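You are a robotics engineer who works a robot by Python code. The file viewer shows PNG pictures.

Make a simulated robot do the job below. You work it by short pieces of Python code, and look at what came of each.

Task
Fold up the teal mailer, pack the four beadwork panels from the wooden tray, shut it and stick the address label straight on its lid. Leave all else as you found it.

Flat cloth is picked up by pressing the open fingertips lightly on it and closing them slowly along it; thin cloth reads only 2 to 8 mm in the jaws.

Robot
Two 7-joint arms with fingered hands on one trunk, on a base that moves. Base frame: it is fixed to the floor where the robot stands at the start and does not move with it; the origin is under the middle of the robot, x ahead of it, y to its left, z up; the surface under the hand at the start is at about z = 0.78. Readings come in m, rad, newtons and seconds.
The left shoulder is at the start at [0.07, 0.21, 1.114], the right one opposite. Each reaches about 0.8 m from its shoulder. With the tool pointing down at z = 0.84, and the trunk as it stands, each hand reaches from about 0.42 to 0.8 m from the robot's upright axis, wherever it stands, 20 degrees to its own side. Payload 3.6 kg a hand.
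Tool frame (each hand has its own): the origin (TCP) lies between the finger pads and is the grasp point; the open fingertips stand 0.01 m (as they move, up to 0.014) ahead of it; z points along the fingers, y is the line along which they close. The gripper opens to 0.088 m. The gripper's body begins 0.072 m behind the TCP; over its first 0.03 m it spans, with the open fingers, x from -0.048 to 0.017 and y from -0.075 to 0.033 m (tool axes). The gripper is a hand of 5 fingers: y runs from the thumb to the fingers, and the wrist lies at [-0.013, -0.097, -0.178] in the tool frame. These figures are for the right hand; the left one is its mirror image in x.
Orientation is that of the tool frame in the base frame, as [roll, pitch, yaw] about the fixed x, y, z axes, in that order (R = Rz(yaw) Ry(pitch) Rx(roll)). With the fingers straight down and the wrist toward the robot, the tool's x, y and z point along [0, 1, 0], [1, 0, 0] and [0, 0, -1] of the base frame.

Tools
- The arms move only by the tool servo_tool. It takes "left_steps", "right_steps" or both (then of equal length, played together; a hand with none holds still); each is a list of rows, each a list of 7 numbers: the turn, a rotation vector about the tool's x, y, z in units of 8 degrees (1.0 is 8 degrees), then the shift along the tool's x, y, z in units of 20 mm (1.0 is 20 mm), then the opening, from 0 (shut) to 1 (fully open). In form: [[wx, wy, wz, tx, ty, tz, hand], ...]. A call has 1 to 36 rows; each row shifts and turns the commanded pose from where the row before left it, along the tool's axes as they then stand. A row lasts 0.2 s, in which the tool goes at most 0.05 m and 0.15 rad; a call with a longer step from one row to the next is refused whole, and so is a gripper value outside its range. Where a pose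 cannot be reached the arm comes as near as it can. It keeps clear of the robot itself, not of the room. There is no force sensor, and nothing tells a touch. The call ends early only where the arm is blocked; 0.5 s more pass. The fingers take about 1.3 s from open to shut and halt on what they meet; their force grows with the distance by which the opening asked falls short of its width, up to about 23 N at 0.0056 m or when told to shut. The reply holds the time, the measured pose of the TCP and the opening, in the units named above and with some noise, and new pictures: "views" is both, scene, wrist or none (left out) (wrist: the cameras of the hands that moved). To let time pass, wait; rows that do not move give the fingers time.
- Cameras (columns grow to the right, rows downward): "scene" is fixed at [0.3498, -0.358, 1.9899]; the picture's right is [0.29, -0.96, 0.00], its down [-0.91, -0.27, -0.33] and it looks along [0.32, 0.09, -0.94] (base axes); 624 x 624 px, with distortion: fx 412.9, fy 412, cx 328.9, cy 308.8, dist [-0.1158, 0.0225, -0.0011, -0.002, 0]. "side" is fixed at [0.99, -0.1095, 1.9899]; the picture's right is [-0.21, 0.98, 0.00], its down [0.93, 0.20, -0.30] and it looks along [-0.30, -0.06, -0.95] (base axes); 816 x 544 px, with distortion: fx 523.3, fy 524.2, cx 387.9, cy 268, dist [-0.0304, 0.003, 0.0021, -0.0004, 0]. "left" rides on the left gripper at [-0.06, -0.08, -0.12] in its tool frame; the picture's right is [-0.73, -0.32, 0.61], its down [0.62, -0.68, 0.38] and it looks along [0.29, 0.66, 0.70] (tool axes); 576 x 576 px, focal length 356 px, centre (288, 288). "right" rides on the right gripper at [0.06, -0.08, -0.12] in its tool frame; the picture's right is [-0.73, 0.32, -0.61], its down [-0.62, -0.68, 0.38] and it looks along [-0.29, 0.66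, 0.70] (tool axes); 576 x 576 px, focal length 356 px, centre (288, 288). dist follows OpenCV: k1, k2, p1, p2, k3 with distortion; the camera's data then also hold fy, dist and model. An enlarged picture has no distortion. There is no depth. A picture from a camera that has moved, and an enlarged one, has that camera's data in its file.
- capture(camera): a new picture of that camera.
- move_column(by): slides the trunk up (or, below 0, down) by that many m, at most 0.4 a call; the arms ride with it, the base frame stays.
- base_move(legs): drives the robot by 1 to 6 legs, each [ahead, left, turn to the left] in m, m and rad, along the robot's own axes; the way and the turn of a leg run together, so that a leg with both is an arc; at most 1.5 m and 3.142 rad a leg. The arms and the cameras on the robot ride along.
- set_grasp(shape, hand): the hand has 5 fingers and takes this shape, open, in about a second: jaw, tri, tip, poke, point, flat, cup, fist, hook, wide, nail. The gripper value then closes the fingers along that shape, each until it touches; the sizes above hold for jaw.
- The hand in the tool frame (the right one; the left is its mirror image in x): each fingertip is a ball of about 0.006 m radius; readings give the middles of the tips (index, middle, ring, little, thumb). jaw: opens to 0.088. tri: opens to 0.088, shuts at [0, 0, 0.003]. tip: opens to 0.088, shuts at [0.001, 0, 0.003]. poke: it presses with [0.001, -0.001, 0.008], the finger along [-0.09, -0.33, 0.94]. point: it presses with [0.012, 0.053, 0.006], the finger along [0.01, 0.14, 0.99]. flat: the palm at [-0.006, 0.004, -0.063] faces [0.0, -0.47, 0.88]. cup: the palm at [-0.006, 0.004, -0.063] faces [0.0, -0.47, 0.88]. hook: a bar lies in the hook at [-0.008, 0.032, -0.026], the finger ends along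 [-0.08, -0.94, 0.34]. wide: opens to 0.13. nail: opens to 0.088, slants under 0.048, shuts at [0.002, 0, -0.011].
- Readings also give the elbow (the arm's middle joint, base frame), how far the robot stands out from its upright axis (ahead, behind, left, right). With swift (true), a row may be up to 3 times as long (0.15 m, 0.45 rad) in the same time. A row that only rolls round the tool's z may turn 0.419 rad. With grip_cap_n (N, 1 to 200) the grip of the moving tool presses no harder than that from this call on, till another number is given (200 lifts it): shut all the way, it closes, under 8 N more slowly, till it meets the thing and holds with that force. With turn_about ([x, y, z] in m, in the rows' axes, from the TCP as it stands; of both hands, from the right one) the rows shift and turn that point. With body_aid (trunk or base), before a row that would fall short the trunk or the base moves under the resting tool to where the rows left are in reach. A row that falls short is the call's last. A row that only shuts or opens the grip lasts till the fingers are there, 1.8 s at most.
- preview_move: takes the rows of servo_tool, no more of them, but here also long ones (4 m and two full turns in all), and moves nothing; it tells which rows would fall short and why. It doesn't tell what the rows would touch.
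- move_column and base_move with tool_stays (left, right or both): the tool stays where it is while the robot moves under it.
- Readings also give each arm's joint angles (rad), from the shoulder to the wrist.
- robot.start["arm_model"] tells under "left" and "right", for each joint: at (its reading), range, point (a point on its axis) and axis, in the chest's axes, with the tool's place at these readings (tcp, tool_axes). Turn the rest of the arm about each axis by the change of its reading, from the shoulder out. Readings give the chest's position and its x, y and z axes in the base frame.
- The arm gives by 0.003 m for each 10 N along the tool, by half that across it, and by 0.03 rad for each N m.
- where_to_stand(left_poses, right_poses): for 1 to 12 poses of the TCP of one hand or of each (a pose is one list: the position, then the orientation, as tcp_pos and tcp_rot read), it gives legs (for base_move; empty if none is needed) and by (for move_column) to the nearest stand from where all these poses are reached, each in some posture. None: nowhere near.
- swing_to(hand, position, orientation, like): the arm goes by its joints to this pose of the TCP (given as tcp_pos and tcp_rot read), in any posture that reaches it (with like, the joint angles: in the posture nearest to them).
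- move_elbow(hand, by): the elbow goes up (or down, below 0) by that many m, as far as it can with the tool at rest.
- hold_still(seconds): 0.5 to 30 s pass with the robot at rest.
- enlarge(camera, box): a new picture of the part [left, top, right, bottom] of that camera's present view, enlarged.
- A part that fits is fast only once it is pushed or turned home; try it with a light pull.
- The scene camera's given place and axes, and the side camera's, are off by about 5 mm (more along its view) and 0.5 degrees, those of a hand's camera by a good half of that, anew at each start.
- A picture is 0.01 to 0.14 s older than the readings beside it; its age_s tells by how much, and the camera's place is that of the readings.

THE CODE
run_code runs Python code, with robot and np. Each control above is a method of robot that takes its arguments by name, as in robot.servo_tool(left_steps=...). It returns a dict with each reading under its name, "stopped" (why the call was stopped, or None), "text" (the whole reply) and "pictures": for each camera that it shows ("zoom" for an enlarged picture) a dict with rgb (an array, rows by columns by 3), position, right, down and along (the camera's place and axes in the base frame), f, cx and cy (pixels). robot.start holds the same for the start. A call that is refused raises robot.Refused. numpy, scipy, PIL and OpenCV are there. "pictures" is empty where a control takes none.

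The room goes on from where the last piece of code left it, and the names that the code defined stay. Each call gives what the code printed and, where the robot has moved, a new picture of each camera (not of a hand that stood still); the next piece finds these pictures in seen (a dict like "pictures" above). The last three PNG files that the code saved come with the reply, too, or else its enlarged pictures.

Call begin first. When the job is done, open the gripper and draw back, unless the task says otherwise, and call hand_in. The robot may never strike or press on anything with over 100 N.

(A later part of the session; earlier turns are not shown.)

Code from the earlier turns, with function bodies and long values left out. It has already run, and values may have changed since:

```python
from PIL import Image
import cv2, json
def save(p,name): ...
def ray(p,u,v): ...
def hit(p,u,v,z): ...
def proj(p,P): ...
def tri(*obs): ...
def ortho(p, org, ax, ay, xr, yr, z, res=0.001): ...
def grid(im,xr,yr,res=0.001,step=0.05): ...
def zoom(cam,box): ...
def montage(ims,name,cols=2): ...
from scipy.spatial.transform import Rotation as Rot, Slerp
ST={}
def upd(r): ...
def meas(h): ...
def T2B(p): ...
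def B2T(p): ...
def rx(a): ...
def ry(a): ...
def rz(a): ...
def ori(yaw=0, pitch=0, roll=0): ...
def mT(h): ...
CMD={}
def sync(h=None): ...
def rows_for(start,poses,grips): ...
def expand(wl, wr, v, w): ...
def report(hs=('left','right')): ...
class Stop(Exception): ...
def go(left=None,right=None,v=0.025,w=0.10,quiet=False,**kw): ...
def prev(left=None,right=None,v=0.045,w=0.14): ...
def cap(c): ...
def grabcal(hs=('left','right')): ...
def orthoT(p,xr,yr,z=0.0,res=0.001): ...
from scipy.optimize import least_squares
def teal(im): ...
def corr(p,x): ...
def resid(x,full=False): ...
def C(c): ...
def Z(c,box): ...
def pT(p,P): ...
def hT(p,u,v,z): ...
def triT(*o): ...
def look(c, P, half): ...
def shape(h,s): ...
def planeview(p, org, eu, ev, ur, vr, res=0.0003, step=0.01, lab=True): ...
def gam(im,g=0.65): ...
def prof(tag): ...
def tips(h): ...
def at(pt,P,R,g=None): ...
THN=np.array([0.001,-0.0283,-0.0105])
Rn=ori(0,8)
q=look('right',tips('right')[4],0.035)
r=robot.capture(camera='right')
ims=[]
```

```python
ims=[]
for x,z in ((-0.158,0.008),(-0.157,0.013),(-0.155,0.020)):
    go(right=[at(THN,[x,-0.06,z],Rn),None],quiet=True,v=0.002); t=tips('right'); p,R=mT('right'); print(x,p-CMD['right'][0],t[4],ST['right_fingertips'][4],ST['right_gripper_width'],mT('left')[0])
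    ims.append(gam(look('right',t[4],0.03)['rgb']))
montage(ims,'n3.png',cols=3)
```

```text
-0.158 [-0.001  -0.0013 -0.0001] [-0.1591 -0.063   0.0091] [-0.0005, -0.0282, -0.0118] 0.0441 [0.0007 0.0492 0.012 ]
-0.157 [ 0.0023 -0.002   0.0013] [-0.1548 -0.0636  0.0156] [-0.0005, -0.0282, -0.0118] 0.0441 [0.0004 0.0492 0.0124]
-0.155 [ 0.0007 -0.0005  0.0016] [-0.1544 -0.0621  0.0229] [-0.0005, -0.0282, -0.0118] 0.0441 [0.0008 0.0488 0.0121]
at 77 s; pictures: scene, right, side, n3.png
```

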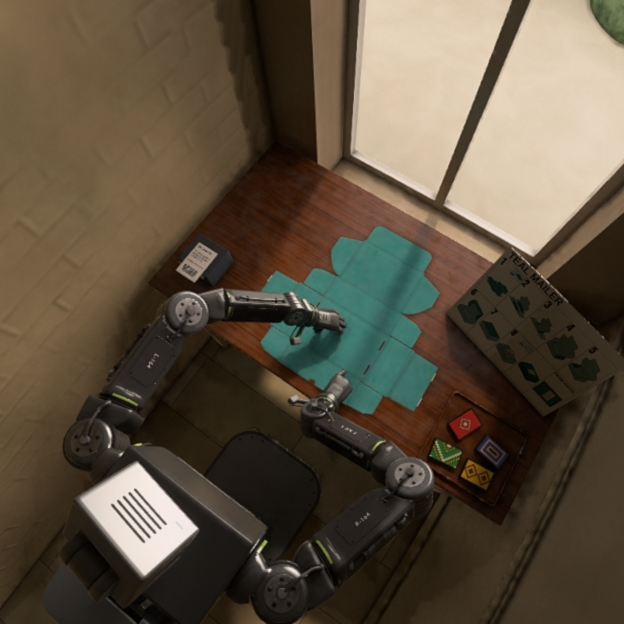

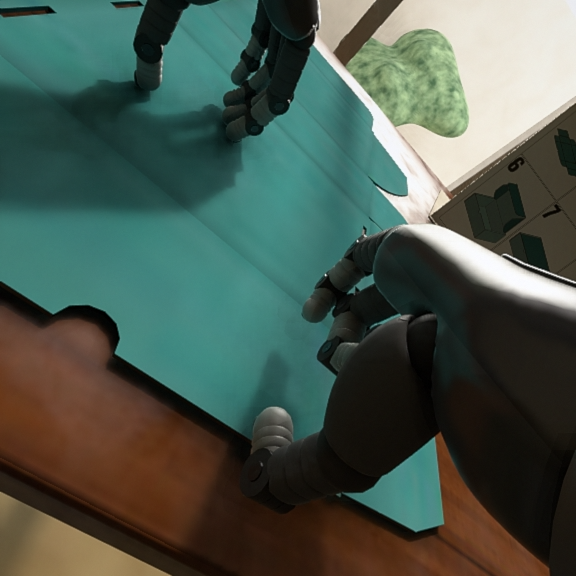

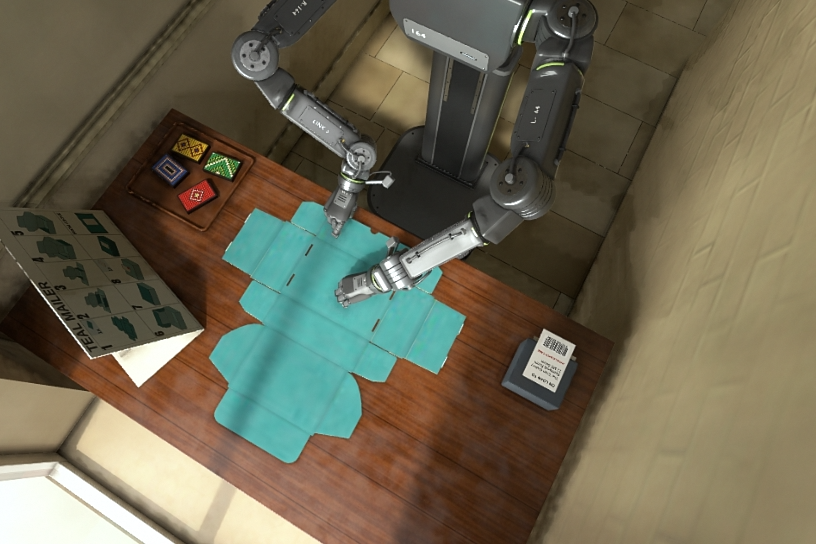

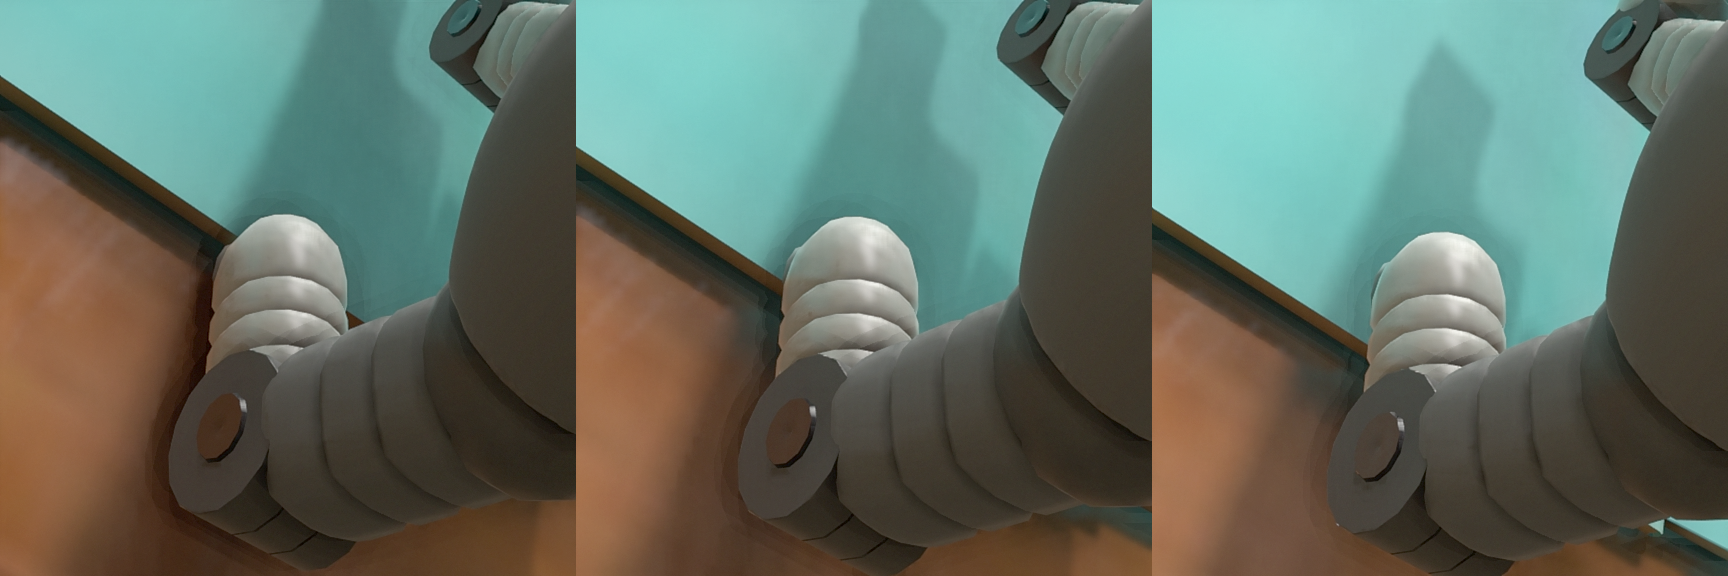

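```python
TK=0.003
XB=0.0815; YB=0.124; HW=0.0835; YE=0.1205; XL=0.165; XT=0.324; YL=0.1125; YO=0.2065; YI=0.2135
def mir(P,sx=1,sy=1): return [(x*sx,y*sy) for x,y in P]
PAN={}
def addp(n,par,poly,pt,out): PAN[n]=dict(par=par,poly=np.array([(x,y,0.) for x,y in poly]),pt=np.array([*pt,0.]),out=np.array([*out,0.]))
addp('base',None,[(XB,YB),(XB,-YB),(-XB,-YB),(-XB,YB)],(0,0),(1,0))
notch=[(-XL+0.0102*np.sin(a),0.0102*np.cos(a)) for a in np.linspace(0,np.pi,7)]
addp('F','base',[(-XB,YE),(-XL,YE)]+notch+[(-XL,-YE),(-XB,-YE)],(-XB,0),(-1,0))
addp('B','base',[(XB,YE),(XL,YE),(XL,-YE),(XB,-YE)],(XB,0),(1,0))
addp('lid','B',[(XL,YL),(XT,YL),(XT,-YL),(XL,-YL)],(XL,0),(1,0))
addp('tuck','lid',[(XT,.1075),(.381,.1075),(.391,.105),(.398,.098),(.401,.0875),(.401,-.0875),(.398,-.098),(.391,-.105),(.381,-.1075),(XT,-.1075)],(XT,0),(1,0))
ear=[(.0850,YE),(.0850,.194),(.089,.198),(.147,.198),(.160,.174),(.163,YE)]
dust=[(.167,YL),(.169,.126),(.175,.139),(.185,.152),(.200,.165),(.218,.177),(.234,.186),(.292,.186),(.318,YL)]
for s,sy in (('L',1),('R',-1)):
    addp('eF'+s,'F',mir(ear,-1,sy),(0,YE*sy),(0,sy)); addp('eB'+s,'B',mir(ear,1,sy),(0,YE*sy),(0,sy))
    addp('o'+s,'base',mir([(.0835,YB),(.0835,YO),(-.0835,YO),(-.0835,YB)],1,sy),(0,YB*sy),(0,sy))
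    addp('b'+s,'o'+s,mir([(.079,YO),(.079,YI),(-.079,YI),(-.079,YO)],1,sy),(0,YO*sy),(0,sy))
    addp('i'+s,'b'+s,mir([(.079,YI),(.076,.2945),(.058,.2945),(.057,.2975),(.029,.2975),(.028,.2945),(-.028,.2945),(-.029,.2975),(-.057,.2975),(-.058,.2945),(-.076,.2945),(-.079,YI)],1,sy),(0,YI*sy),(0,sy))
    addp('d'+s,'lid',mir(dust,1,sy),(0,YL*sy),(0,sy))
S=dict(x=0.003,y=0.007,yaw=0.0,z=0.0,rx=0.0,ry=0.0,**{n:0.0 for n in PAN if n!='base'})
def frames(S):
    F={'base':(rz(S['yaw'])@ry(S['ry'])@rx(S['rx']),np.array([S['x'],S['y'],TK/2+S['z']]))}
    for n,P in PAN.items():
        if n=='base': continue
        Rp,tp=F[P['par']]; ax=np.cross(P['out'],[0,0,1.]); Rl=Rot.from_rotvec(ax*np.radians(S[n])).as_matrix()
        F[n]=(Rp@Rl,tp+Rp@(P['pt']-Rl@P['pt']))
    return F
def PP(n,x,y,h=0.0,S_=None,**kw):
    # point of panel n at flat coordinates x,y and height h off its mid plane (inside +), in T
    R,t=frames({**(S_ or S),**kw})[n]; return t+R@np.array([x,y,h])
def Bx(x,y,z): return np.array([S['x'],S['y'],0])+rz(S['yaw'])@np.array([x,y,z])
def toBx(P): return (np.asarray(P)-np.array([S['x'],S['y'],0]))@rz(S['yaw'])
def overlay(p,S_=None,g=0.8,only=None):
    im=gam(p['rgb'],g).copy(); F=frames(S_ or S); cam=B2T(p['position'])
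    for n,P in PAN.items():
        if only and n not in only: continue
        R,t=F[n]; sg=np.sign((cam-(t+R@P['poly'].mean(0)))@R[:,2]); W=t+(P['poly']+[0,0,sg*TK/2])@R.T
        if ((T2B(W)-p['position'])@p['along']).min()<0.02: continue
        uv=pT(p,W); cv2.polylines(im,[np.round(uv*16).astype(np.int32)],True,(255,0,255) if sg>0 else (255,160,0),1,cv2.LINE_AA,4)
    return im
def samples(S_,ds=0.006):
    F=frames(S_); out=[]
    for n,P in PAN.items():
        pl=P['poly']
        for i in range(len(pl)):
            a,b=pl[i],pl[(i+1)%len(pl)]; L=np.linalg.norm(b-a); k=int(L/ds)
            for j in range(k): out.append((n,a+(b-a)*(j+.5)/k,(b-a)/L))
    return out
SMP=samples(S); SN=np.array([s[0] for s in SMP]); SP=np.array([s[1] for s in SMP]); SD=np.array([s[2] for s in SMP])
def world(S_,cam,idx=None):
    F=frames(S_); W=np.zeros_like(SP); D=np.zeros_like(SP)
    for n in PAN:
        m=SN==n; R,t=F[n]; sg=np.sign((cam-(t+R@PAN[n]['poly'].mean(0)))@R[:,2])
        W[m]=t+(SP[m]+[0,0,sg*TK/2])@R.T; D[m]=SD[m]@R.T
    return W,D
def tmask(p):
    im=cv2.GaussianBlur(np.asarray(p['rgb']).astype(np.float32),(0,0),0.8); r,g,b=im[...,0],im[...,1],im[...,2]
    return np.clip(((g-r)/(g+r+20)-0.0)/0.16,0,1)*np.clip((g-r)/25,0,1)
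def silh(p,S_):
    F=frames(S_); M=np.zeros(p['rgb'].shape[:2],np.uint8)
    for n,P in PAN.items():
        R,t=F[n]; W=t+P['poly']@R.T
        if ((T2B(W)-p['position'])@p['along']).min()<0.02: continue
        cv2.fillPoly(M,[np.round(pT(p,W)*16).astype(np.int32)],1,cv2.LINE_8,4)
    return M
def fit(ps,keys,rng=(0.015,0.008,0.004,0.003),link=None,verbose=True):
    # silhouette fit: teal against wood
    global S
    TM=[tmask(p) for p in ps]
    WD=[]
    for p in ps:
        im=cv2.GaussianBlur(np.asarray(p['rgb']).astype(np.float32),(0,0),1.5); WD.append(((im[...,0]-im[...,2])/(im[...,0]+im[...,2]+10)>0.2).astype(np.float32))
    sc=np.array([0.001 if k in('x','y','z') else 0.3 for k in keys])
    for rg in rng:
        M=[]
        for p,tm,wd in zip(ps,TM,WD):
            cam=B2T(p['position']); W,D=world(S,cam); dep=(T2B(W)-p['position'])@p['along']; ok=dep>0.03
            uv=pT(p,W); tg=pT(p,W+D*0.001)-uv; tg/=np.linalg.norm(tg,axis=1,keepdims=True)+1e-9; nr=np.stack([-tg[:,1],tg[:,0]],1)
            sil=silh(p,S).astype(np.float32); ppm=p['f']/np.maximum(dep,0.03)
            def sm(im,q): return cv2.remap(im,q[...,0].astype(np.float32).reshape(len(uv),-1),q[...,1].astype(np.float32).reshape(len(uv),-1),cv2.INTER_LINEAR,borderValue=-1)
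            o=(ppm*0.004)[:,None]; a=sm(sil,uv+nr*o)[:,0]; b=sm(sil,uv-nr*o)[:,0]
            ok&=(np.abs(a-b)>0.9)&(a>=0)&(b>=0); nr*=np.where(a>b,-1,1)[:,None]
            ss=np.linspace(-rg-0.002,rg+0.002,81); q=uv[:,None,:]+nr[:,None,:]*(ss[None,:]*ppm[:,None])[...,None]
            pr=sm(tm,q); ok&=pr.min(1)>=0
            for i in np.nonzero(ok)[0]:
                c=np.nonzero((pr[i,:-1]>=0.5)&(pr[i,1:]<0.5))[0]
                if len(c)==0: continue
                j=c[np.argmin(np.abs(ss[c]))]; f=(pr[i,j]-0.5)/(pr[i,j]-pr[i,j+1]); pt=q[i,j]+(q[i,j+1]-q[i,j])*f
                w_=np.round(pt+nr[i]*ppm[i]*0.006).astype(int)
                if not(0<=w_[0]<wd.shape[1] and 0<=w_[1]<wd.shape[0]) or wd[w_[1],w_[0]]<0.5: continue
                M.append((ps.index(p) if False else [id(z) for z in ps].index(id(p)),i,pt,nr[i],ppm[i]))
        vi=np.array([m[0] for m in M]); ii=np.array([m[1] for m in M]); pt=np.array([m[2] for m in M]); nn=np.array([m[3] for m in M]); pm=np.array([m[4] for m in M])
        x0=np.array([S[k] for k in keys])
        def f(d):
            S2={**S,**dict(zip(keys,x0+d*sc))}; e=np.zeros(len(M))
            for k,p in enumerate(ps):
                m=vi==k
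                if m.any():
                    W,_=world(S2,B2T(p['position'])); e[m]=((pT(p,W[ii[m]])-pt[m])*nn[m]).sum(1)/pm[m]*1000
            return np.concatenate([e,d*0.02])
        so=least_squares(f,np.zeros(len(keys)),loss='soft_l1',f_scale=0.7,diff_step=None,max_nfev=12)
        S.update(dict(zip(keys,map(float,x0+so.x*sc))))
    if verbose: print({k:round(S[k],4 if k in('x','y','z') else 1) for k in keys},'n',len(M),'med mm %.2f'%np.median(np.abs(so.fun[:len(M)])))
NI=[0]
def show(ims,cols=2):
    NI[0]+=1; montage(ims,'v%03d.png'%NI[0],cols=cols)
def fixed(half=0.27,P=None):
    P=Bx(0.1,0,0.04) if P is None else P
    return [look('side',P,half),look('scene',P,half)]
ps=fixed(0.33)+[C('right')]
S['yaw']=2; fit(ps,['x','y','yaw']); fit(ps,['x','y','yaw','F'],rng=(0.005,0.003))
show([overlay(p) for p in ps])
```

```text
{'x': 0.0093, 'y': 0.0088, 'yaw': 1.2} n 645 med mm 0.51
{'x': 0.0092, 'y': 0.0088, 'yaw': 1.2, 'F': 0.4} n 645 med mm 0.48
at 77 s; pictures: v001.png
```

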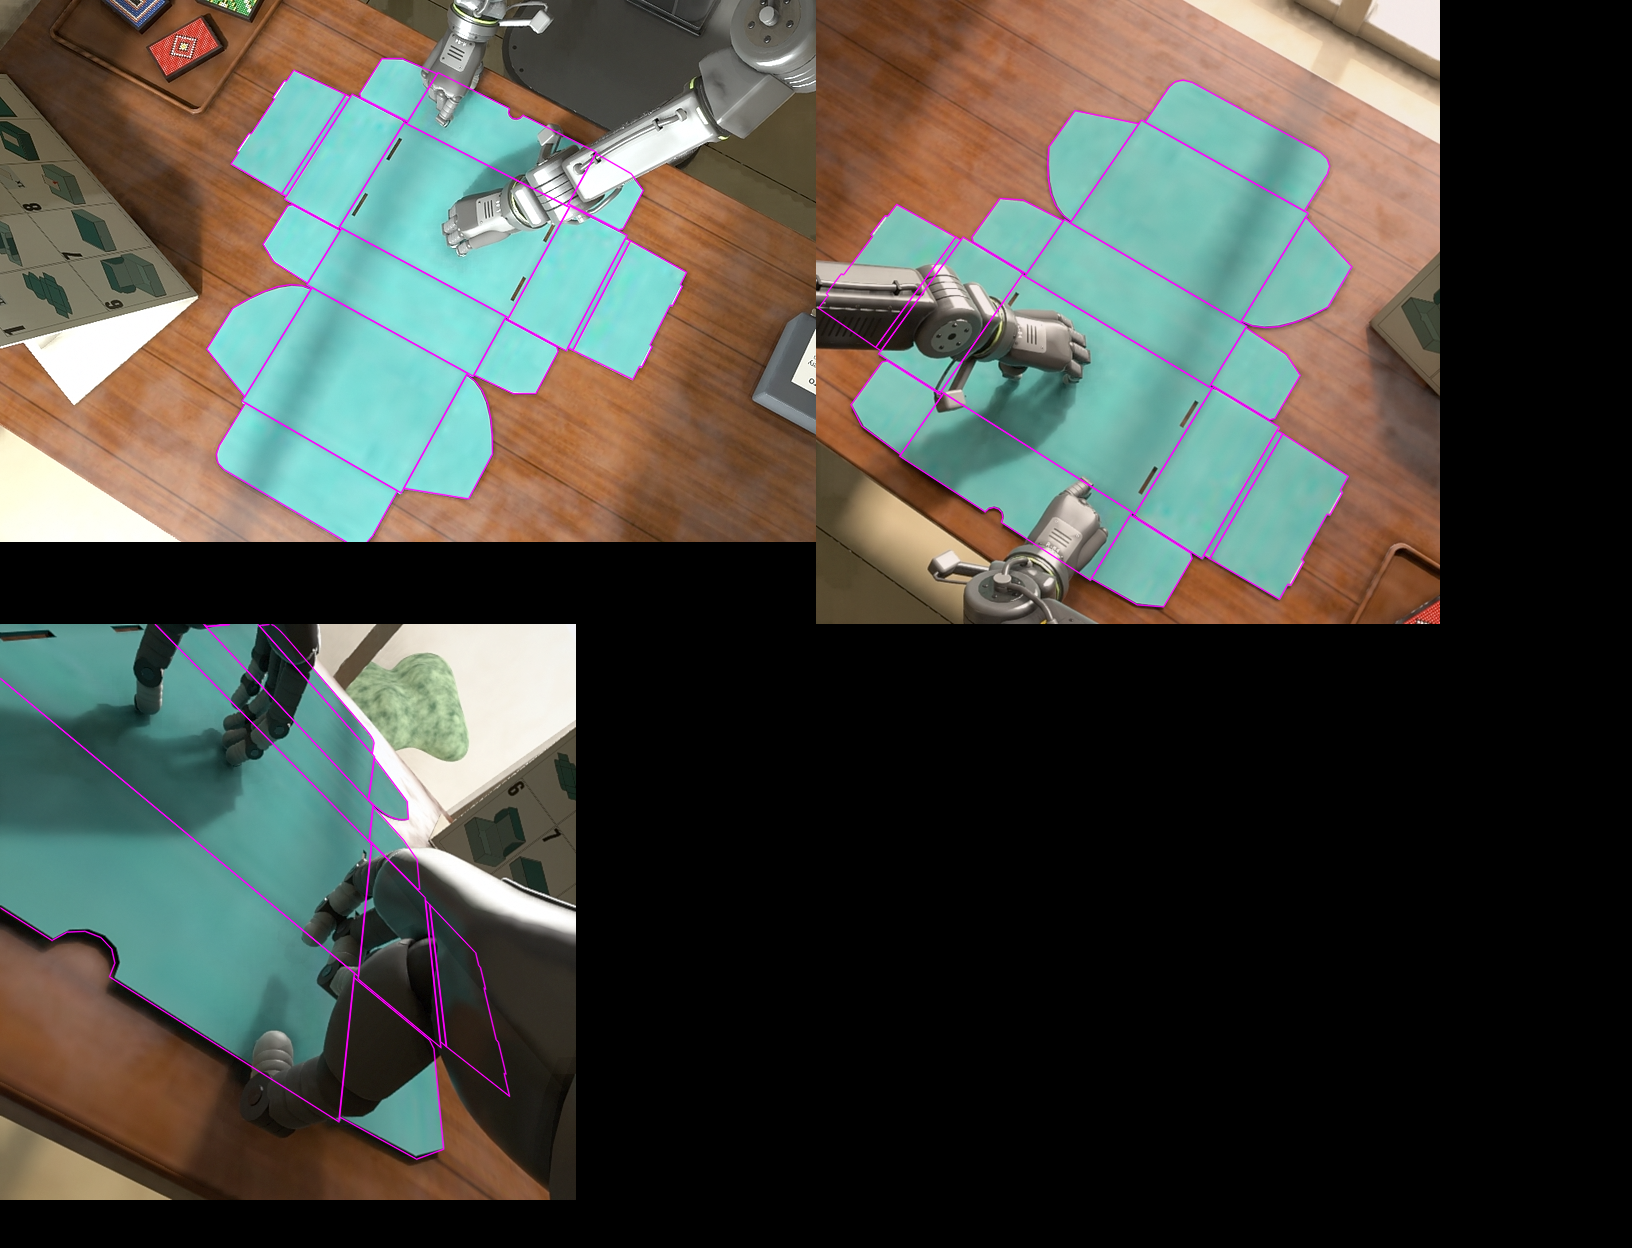

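```python
a=look('right',PP('F',-0.165,0.0),0.03); b=look('right',PP('eFR',-0.15,-0.19),0.03); c=look('right',PP('F',-0.165,-0.04),0.02)
d=look('scene',PP('eFR',-0.12,-0.17),0.08)
show([gam(a['rgb'],0.6),gam(b['rgb'],0.6),gam(c['rgb'],0.6),gam(d['rgb'])])
```

```text
at 77 s; pictures: v002.png
```

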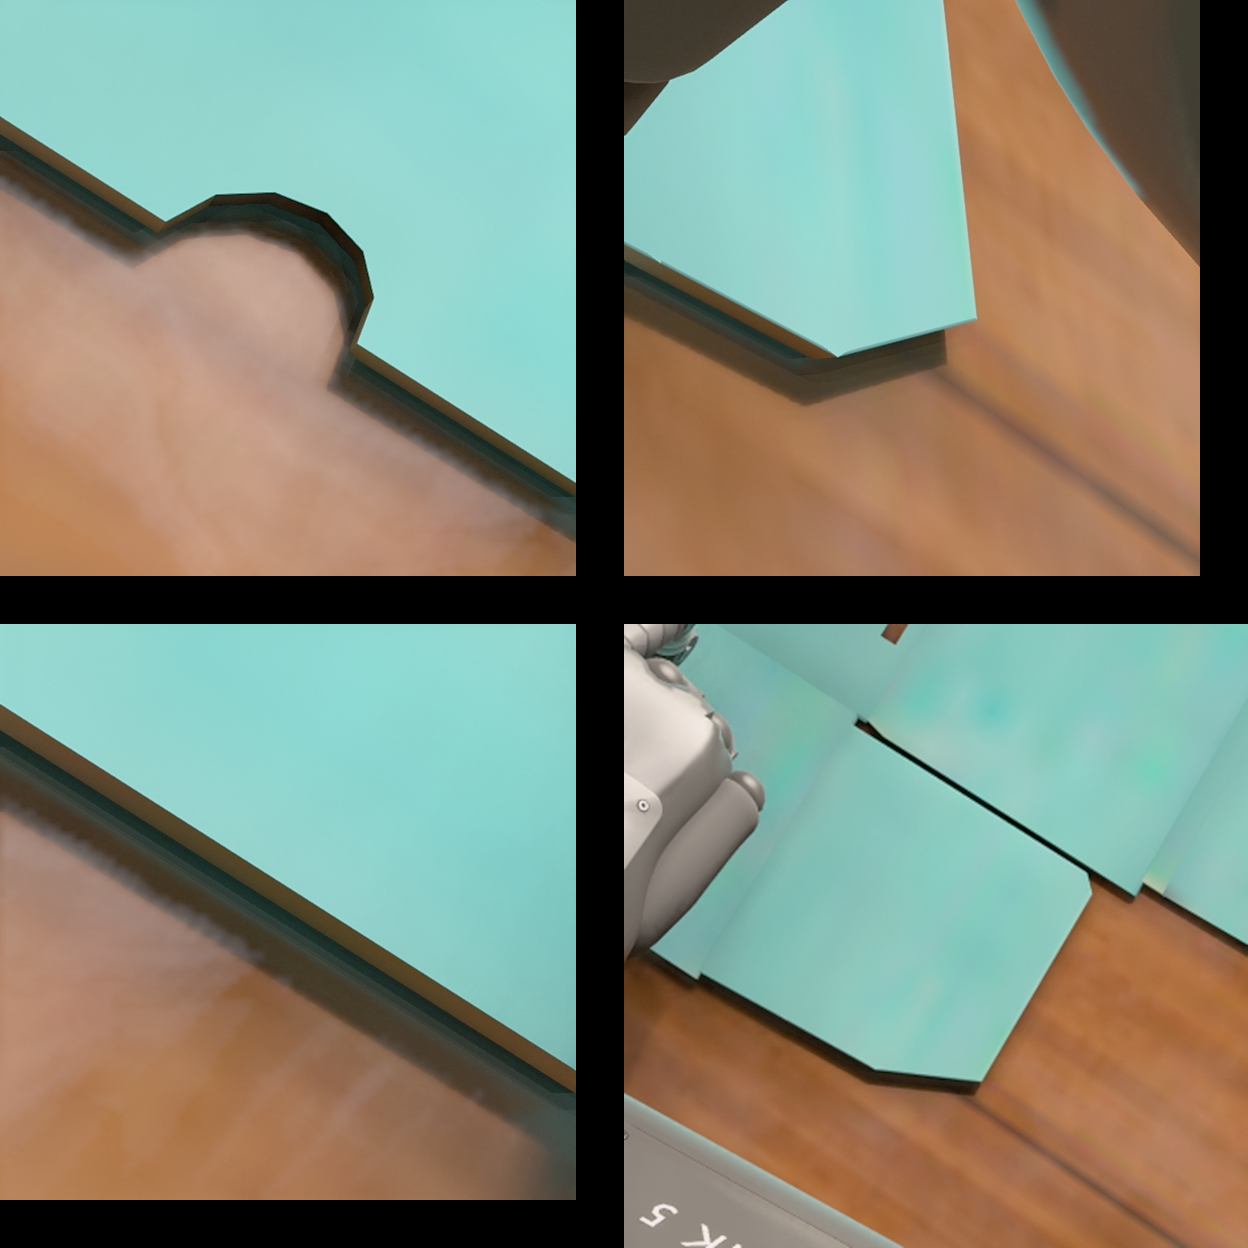

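```python
go(left=[([0.0,0.05,0.04],)],right=[at(THN,[-0.178,-0.06,0.025],Rn)],quiet=True)
sync('left')
RLh=ori(-80,-1.3)
go(left=[([0.02,0.045,0.04],RLh,1.0),None,None,([0.02,0.045,0.02],)],right=[at(THN,[-0.178,-0.04,0.025],Rn)])
go(left=[([0.02,0.045,0.008],)],v=0.004); print(tips('left'))
ps=fixed(0.33); fit(ps,['x','y','yaw'])
ex=PP('F',-XL,-0.05)[0]; print('edge x',ex)
go(right=[at(THN,[ex-0.014,-0.04,0.0046],Rn)],v=0.008)
ims=[]
for dx,z in ((-0.006,0.0046),(-0.003,0.0046),(-0.002,0.010),(-0.001,0.016),(0.001,0.023)):
    go(right=[at(THN,[ex+dx,-0.04,z],Rn)],quiet=True,v=0.002); t=tips('right'); p,R=mT('right'); print(dx,z,p-CMD['right'][0],t[4],ST['right_gripper_width'])
    ims.append(gam(look('right',t[4],0.035)['rgb']))
show(ims,3)
```

```text
left p [0.02   0.0445 0.0174] err mm [ 0.  -0.5 -2.6] deg [-0.1 -0.  -0.5] w 0.0827 q [ 1.2   0.09 -1.74  0.43  2.28 -0.92 -1.39]
right p [-0.1483 -0.0424  0.0181] err mm [ 0.2 -1.4 -0.4] deg [-0.1  0.   0.1] w 0.0441 q [ 1.25  0.4  -2.1   1.91  0.22 -1.34  2.01]
left p [0.0207 0.0448 0.0121] err mm [ 0.7 -0.2  4.1] deg [-1.2 -0.4 -0.4] w 0.0813 q [ 1.16  0.   -1.69  0.23  2.31 -0.98 -1.51]
[[ 0.023  -0.0047  0.0104]
 [ 0.0383 -0.0027  0.01  ]
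 [ 0.0518 -0.0003  0.0123]
 [ 0.0641  0.0065  0.0275]
 [ 0.0129  0.0942  0.011 ]]
{'x': 0.0092, 'y': 0.0088, 'yaw': 1.2} n 612 med mm 0.50
edge x -0.15472929589577053
right p [-0.1391 -0.0412 -0.0016] err mm [ 0.1 -0.2  0.3] deg [-0.1  0.1  0.1] w 0.0441 q [ 1.22  0.39 -2.1   1.82  0.2  -1.28  2.  ]
-0.006 0.0046 [ 0.0003 -0.0009  0.0013] [-0.1609 -0.0428  0.0065] 0.0434
-0.003 0.0046 [-0.0006 -0.0003  0.0021] [-0.1587 -0.0423  0.0073] 0.0439
-0.002 0.01 [-0.0009 -0.0022 -0.0004] [-0.1583 -0.0424  0.0101] 0.0447
-0.001 0.016 [ 0.0005 -0.0007  0.002 ] [-0.1546 -0.0422  0.0191] 0.0443
0.001 0.023 [ 0.0016 -0.0021  0.0018] [-0.1515 -0.0435  0.0259] 0.0443
at 91 s; pictures: scene, right, left, side, v003.png
```

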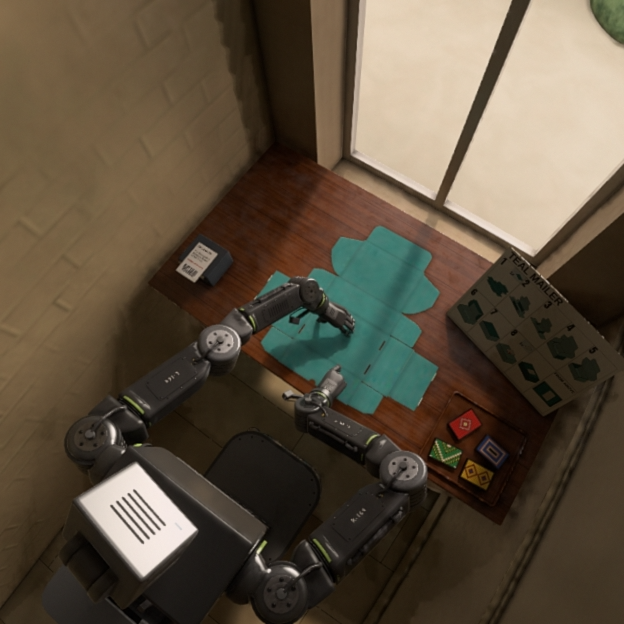

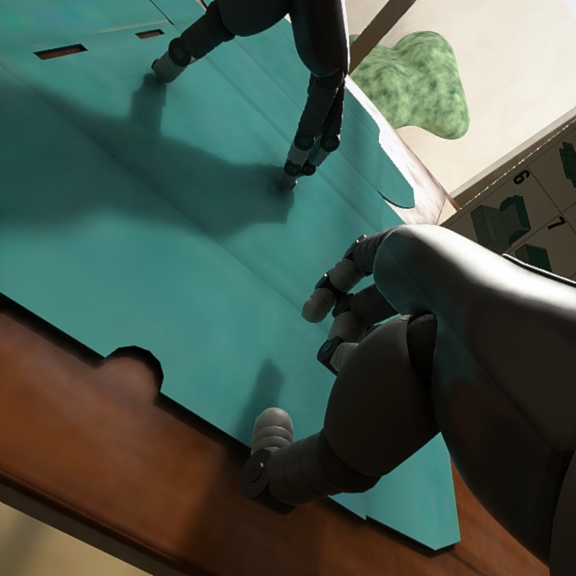

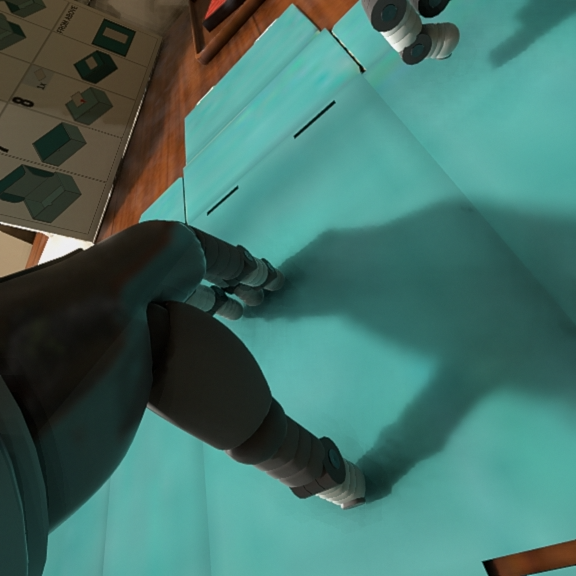

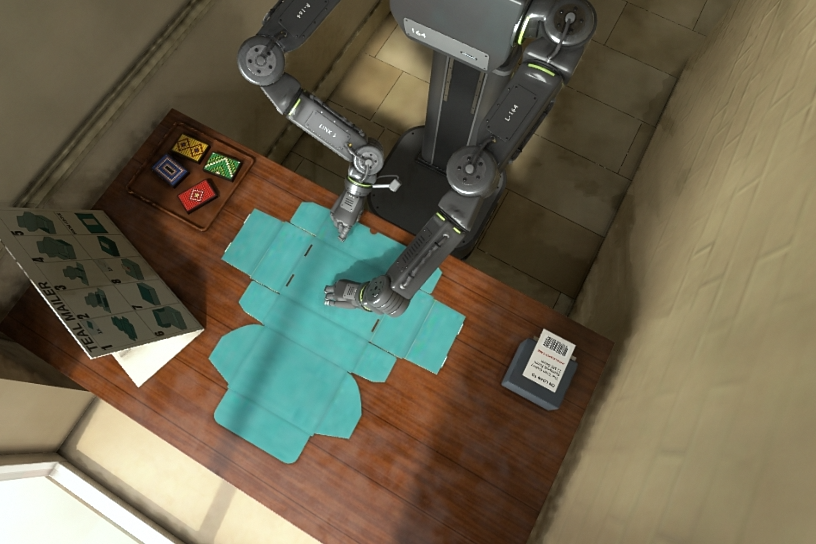

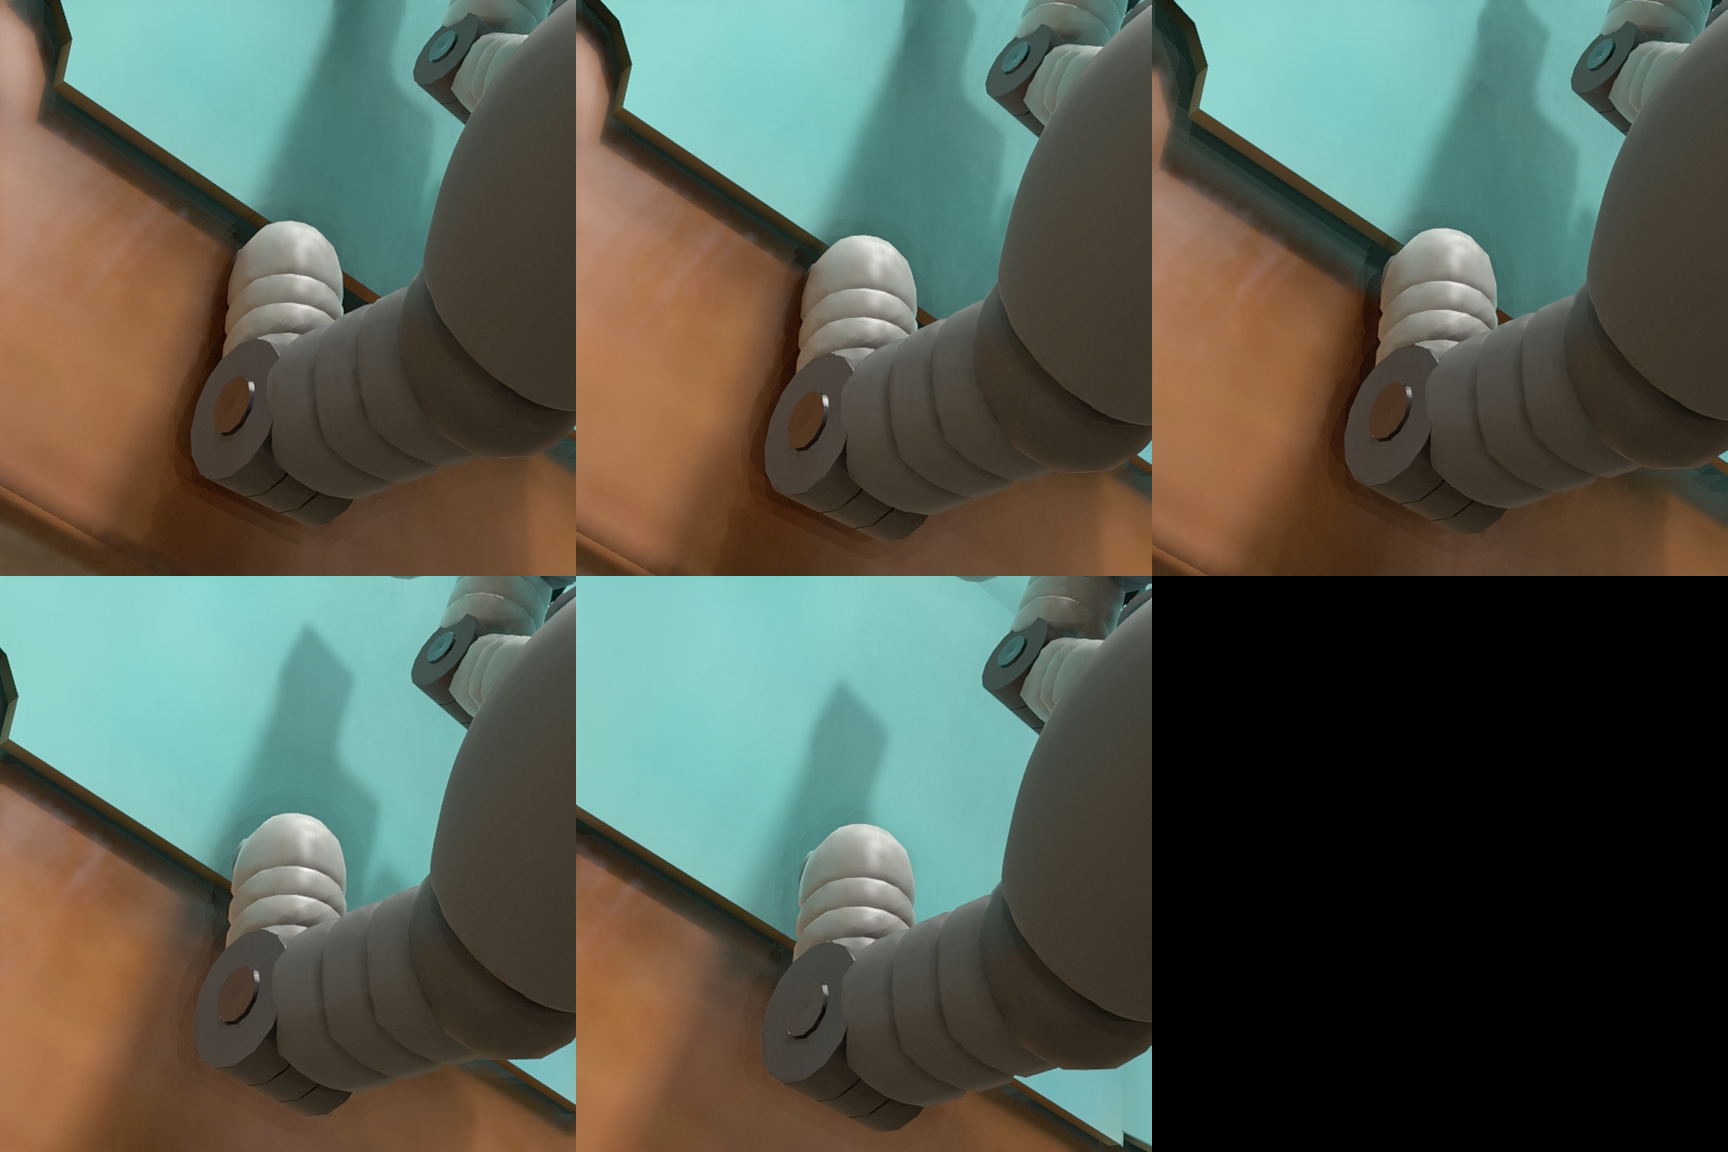

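```python
ps=fixed(0.33); fit(ps,['x','y','yaw'])
go(right=[at(THN,[-0.18,-0.04,0.05],Rn)],quiet=True)
for g in (0.55,0.6,0.65,0.7,0.8,0.9,0.8,0.7,0.65,0.6,0.55,0.5,0.4):
    go(right=[(None,None,g)]*2,quiet=True); print(g,ST['right_gripper_width'],ST['right_fingertips'][4],ST['right_fingertips'][0])
print(ST['text'])
```

```text
{'x': 0.0105, 'y': 0.0082, 'yaw': 1.3} n 612 med mm 0.49
0.55 0.0488 [0.0004, -0.0309, -0.0109] [0.0, 0.0295, -0.0092]
0.6 0.051 [0.001, -0.0332, -0.0084] [0.0007, 0.0318, -0.0083]
0.65 0.0567 [0.0001, -0.0351, -0.006] [-0.0001, 0.0339, -0.0054]
0.7 0.0618 [0.001, -0.0374, -0.0026] [0.0003, 0.036, -0.0016]
0.8 0.0705 [0.0003, -0.0424, 0.002] [-0.0005, 0.0407, 0.0036]
0.9 0.0788 [0.0003, -0.0462, 0.0014] [-0.0002, 0.0446, 0.0024]
0.8 0.0741 [0.0004, -0.0348, 0.0031] [0.0002, 0.037, 0.0043]
0.7 0.0557 [0.0009, -0.0282, -0.0062] [0.0009, 0.0255, -0.0064]
0.65 0.0574 [0.0002, -0.0346, -0.0059] [-0.0004, 0.0341, -0.0046]
0.6 0.0514 [0.0002, -0.0325, -0.0086] [-0.0003, 0.0318, -0.0082]
0.55 0.0473 [0.0001, -0.0294, -0.0113] [-0.0005, 0.0298, -0.0105]
0.5 0.0425 [-0.0001, -0.0281, -0.0115] [-0.0003, 0.0283, -0.0113]
0.4 0.036 [0.0011, -0.0237, -0.012] [0.0007, 0.0223, -0.0112]
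time: 104.8
left_tcp_pos: [0.7065, -0.2608, 0.7929]
left_tcp_rot: [3.14, -0.007, -0.13]
left_gripper_width: 0.0823
left_shape: jaw
left_fingertips: [[-0.006, 0.0492, 0.0017], [0.0096, 0.0499, 0.0031], [0.0231, 0.0497, -0.0002], [0.0365, 0.0483, -0.0156], [0.0004, -0.0505, 0.0011]]
left_joint angles: [1.168, -0.002, -1.71, 0.232, 2.33, -0.977, -1.513]
left_elbow: [0.4885, -0.0526, 1.0881]
right_tcp_pos: [0.5202, -0.2939, 0.8225]
right_tcp_rot: [3.0, 0.002, 1.276]
right_gripper_width: 0.036
right_shape: nail
right_fingertips: [[0.0007, 0.0223, -0.0112], [-0.0073, -0.0033, -0.0395], [-0.0212, -0.0059, -0.0467], [-0.0309, -0.0061, -0.0518], [0.0011, -0.0237, -0.012]]
right_joint angles: [1.304, 0.424, -2.08, 1.977, 0.262, -1.372, 1.991]
right_elbow: [0.3388, -0.5215, 1.1246]
right joints allow a turn about the tool's z of: [1.047, -6.283]
trunk travel left (down, up): [-0.75, 0.19]
robot x, y, heading: [0.101, -0.1197, -0.296]
stands out: [0.676, 0.267, 0.267, 0.383]
chest position: [0.1028, -0.1207, 1.2126]
chest axes: [[0.9556, -0.2946, -0.0011], [0.2946, 0.9556, 0.0002], [0.001, -0.0005, 1.0]]
at 105 s; pictures: scene, right, side, 193_zoom.png, 195_zoom.png
```

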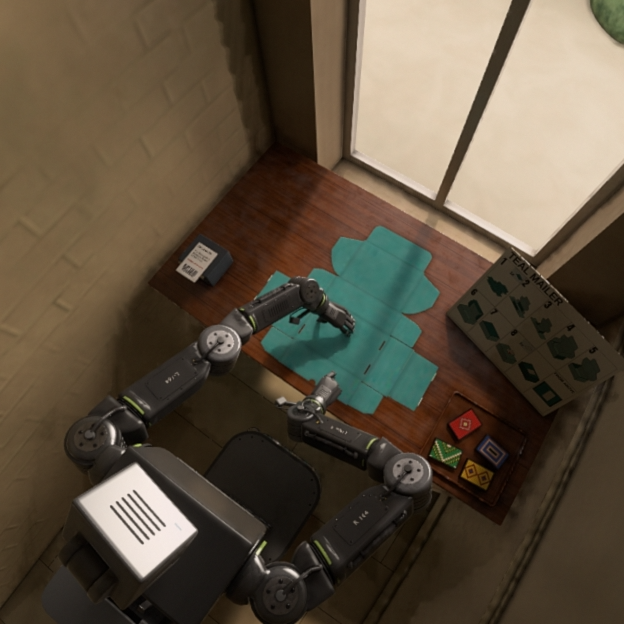

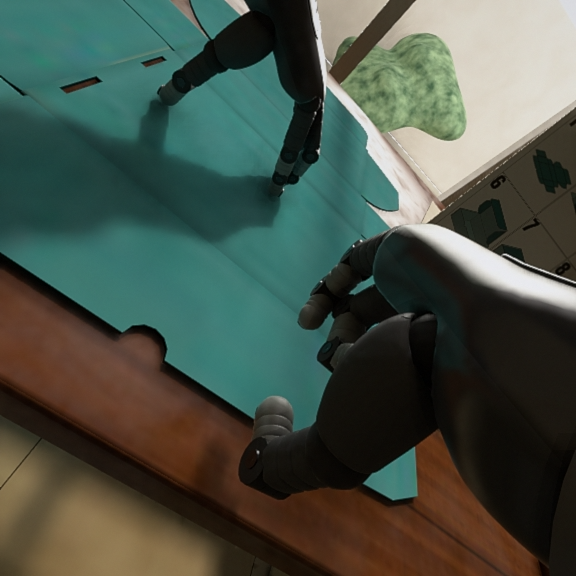

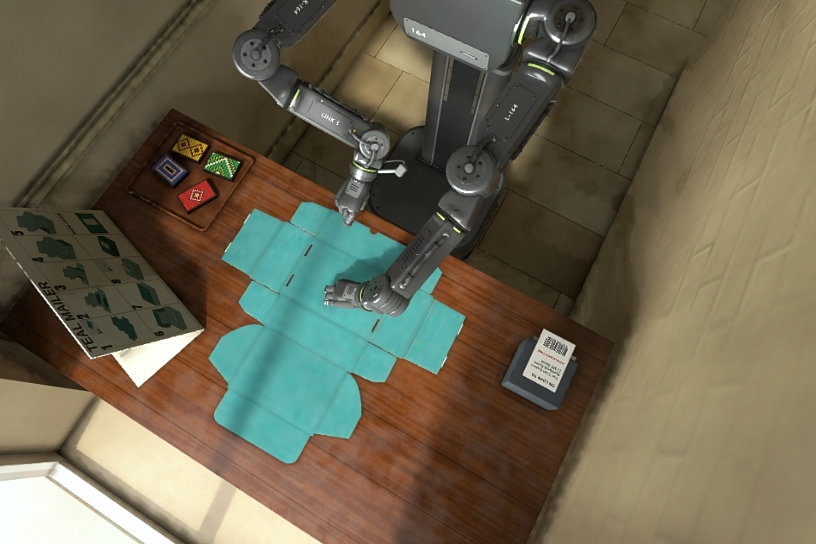

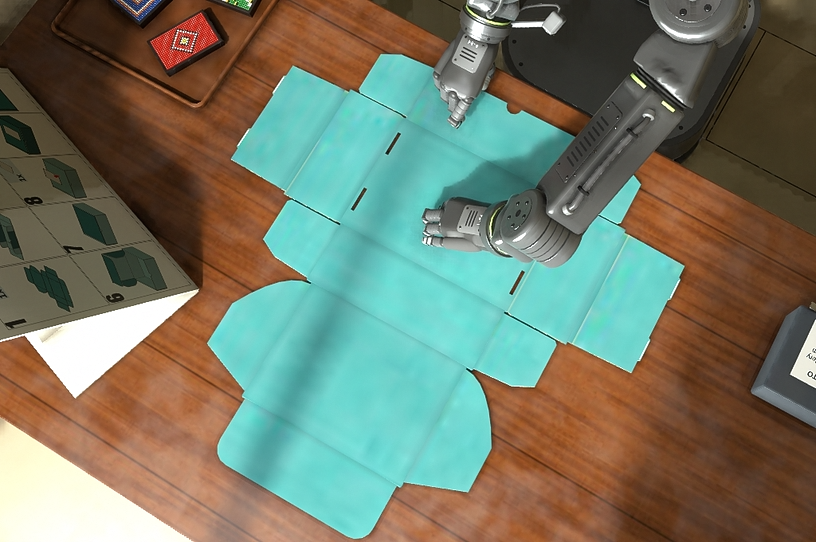

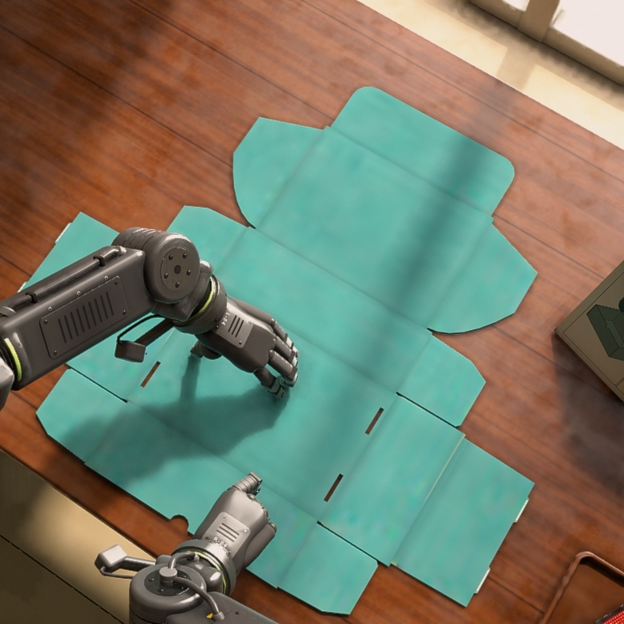

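```python
go(right=[([-0.17,-0.04,0.07],ori(0,20))],quiet=True)
shape('right','jaw'); go(right=[(None,None,0.5)]*5,quiet=True); print(ST['right_fingertips'])
THJ=np.array([0,-0.0285,0.002])
ex=PP('F',-XL,-0.05)[0]; print(ex)
go(right=[at(THJ,[ex-0.014,-0.04,0.03],ori(0,14)),at(THJ,[ex-0.014,-0.04,0.007],ori(0,14))],v=0.008); print(tips('right')[4])
ims=[]
for dx,z,pt in ((-0.006,0.006,14),(-0.003,0.006,14),(-0.003,0.008,26),(-0.003,0.010,38),(-0.003,0.014,45),(-0.002,0.020,45)):
    go(right=[at(THJ,[ex+dx,-0.04,z],ori(0,pt))],quiet=True,v=0.002,w=0.03); t=tips('right'); p,R=mT('right'); print(dx,z,p-CMD['right'][0],t[4],ST['right_gripper_width'])
    ims.append(gam(look('right',t[4],0.035)['rgb']))
show(ims,3)
```

```text
right jaw 0.0793 [[0.005, 0.0475, 0.0028], [-0.0083, 0.0432, 0.0042], [-0.0229, 0.0409, 0.0021], [-0.0365, 0.0397, -0.0115], [0.0007, -0.0498, 0.0008]]
[[0.005, 0.0274, 0.0033], [-0.0091, 0.0281, 0.0029], [-0.0234, 0.0289, -0.0005], [-0.0367, 0.0304, -0.0097], [-0.0001, -0.0292, 0.0038]]
-0.15336305186149696
right p [-0.1385 -0.0413  0.0128] err mm [ 1.7 -1.3 -3. ] deg [0.3 4.1 0.1] w 0.0432 q [ 1.44  0.24 -2.36  1.85  0.29 -1.25  2.28]
[-0.1642 -0.0418  0.0068]
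-0.006 0.006 [ 0.0031 -0.0014  0.0014] [-0.1613 -0.0429  0.0074] 0.0487
-0.003 0.006 [ 0.0011 -0.      0.0003] [-0.1619 -0.042   0.0079] 0.0482
-0.003 0.008 [ 0.0021  0.0002 -0.0024] [-0.1533 -0.0384  0.0086] 0.0424
-0.003 0.01 [ 0.0097  0.0007 -0.008 ] [-0.1539 -0.0401  0.0075] 0.0458
-0.003 0.014 [ 0.0155  0.001  -0.0123] [-0.1527 -0.0396  0.0078] 0.0479
-0.002 0.02 [ 0.0223 -0.0005 -0.0192] [-0.1382 -0.0423  0.0087] 0.0421
at 121 s; pictures: scene, right, side, v004.png
```

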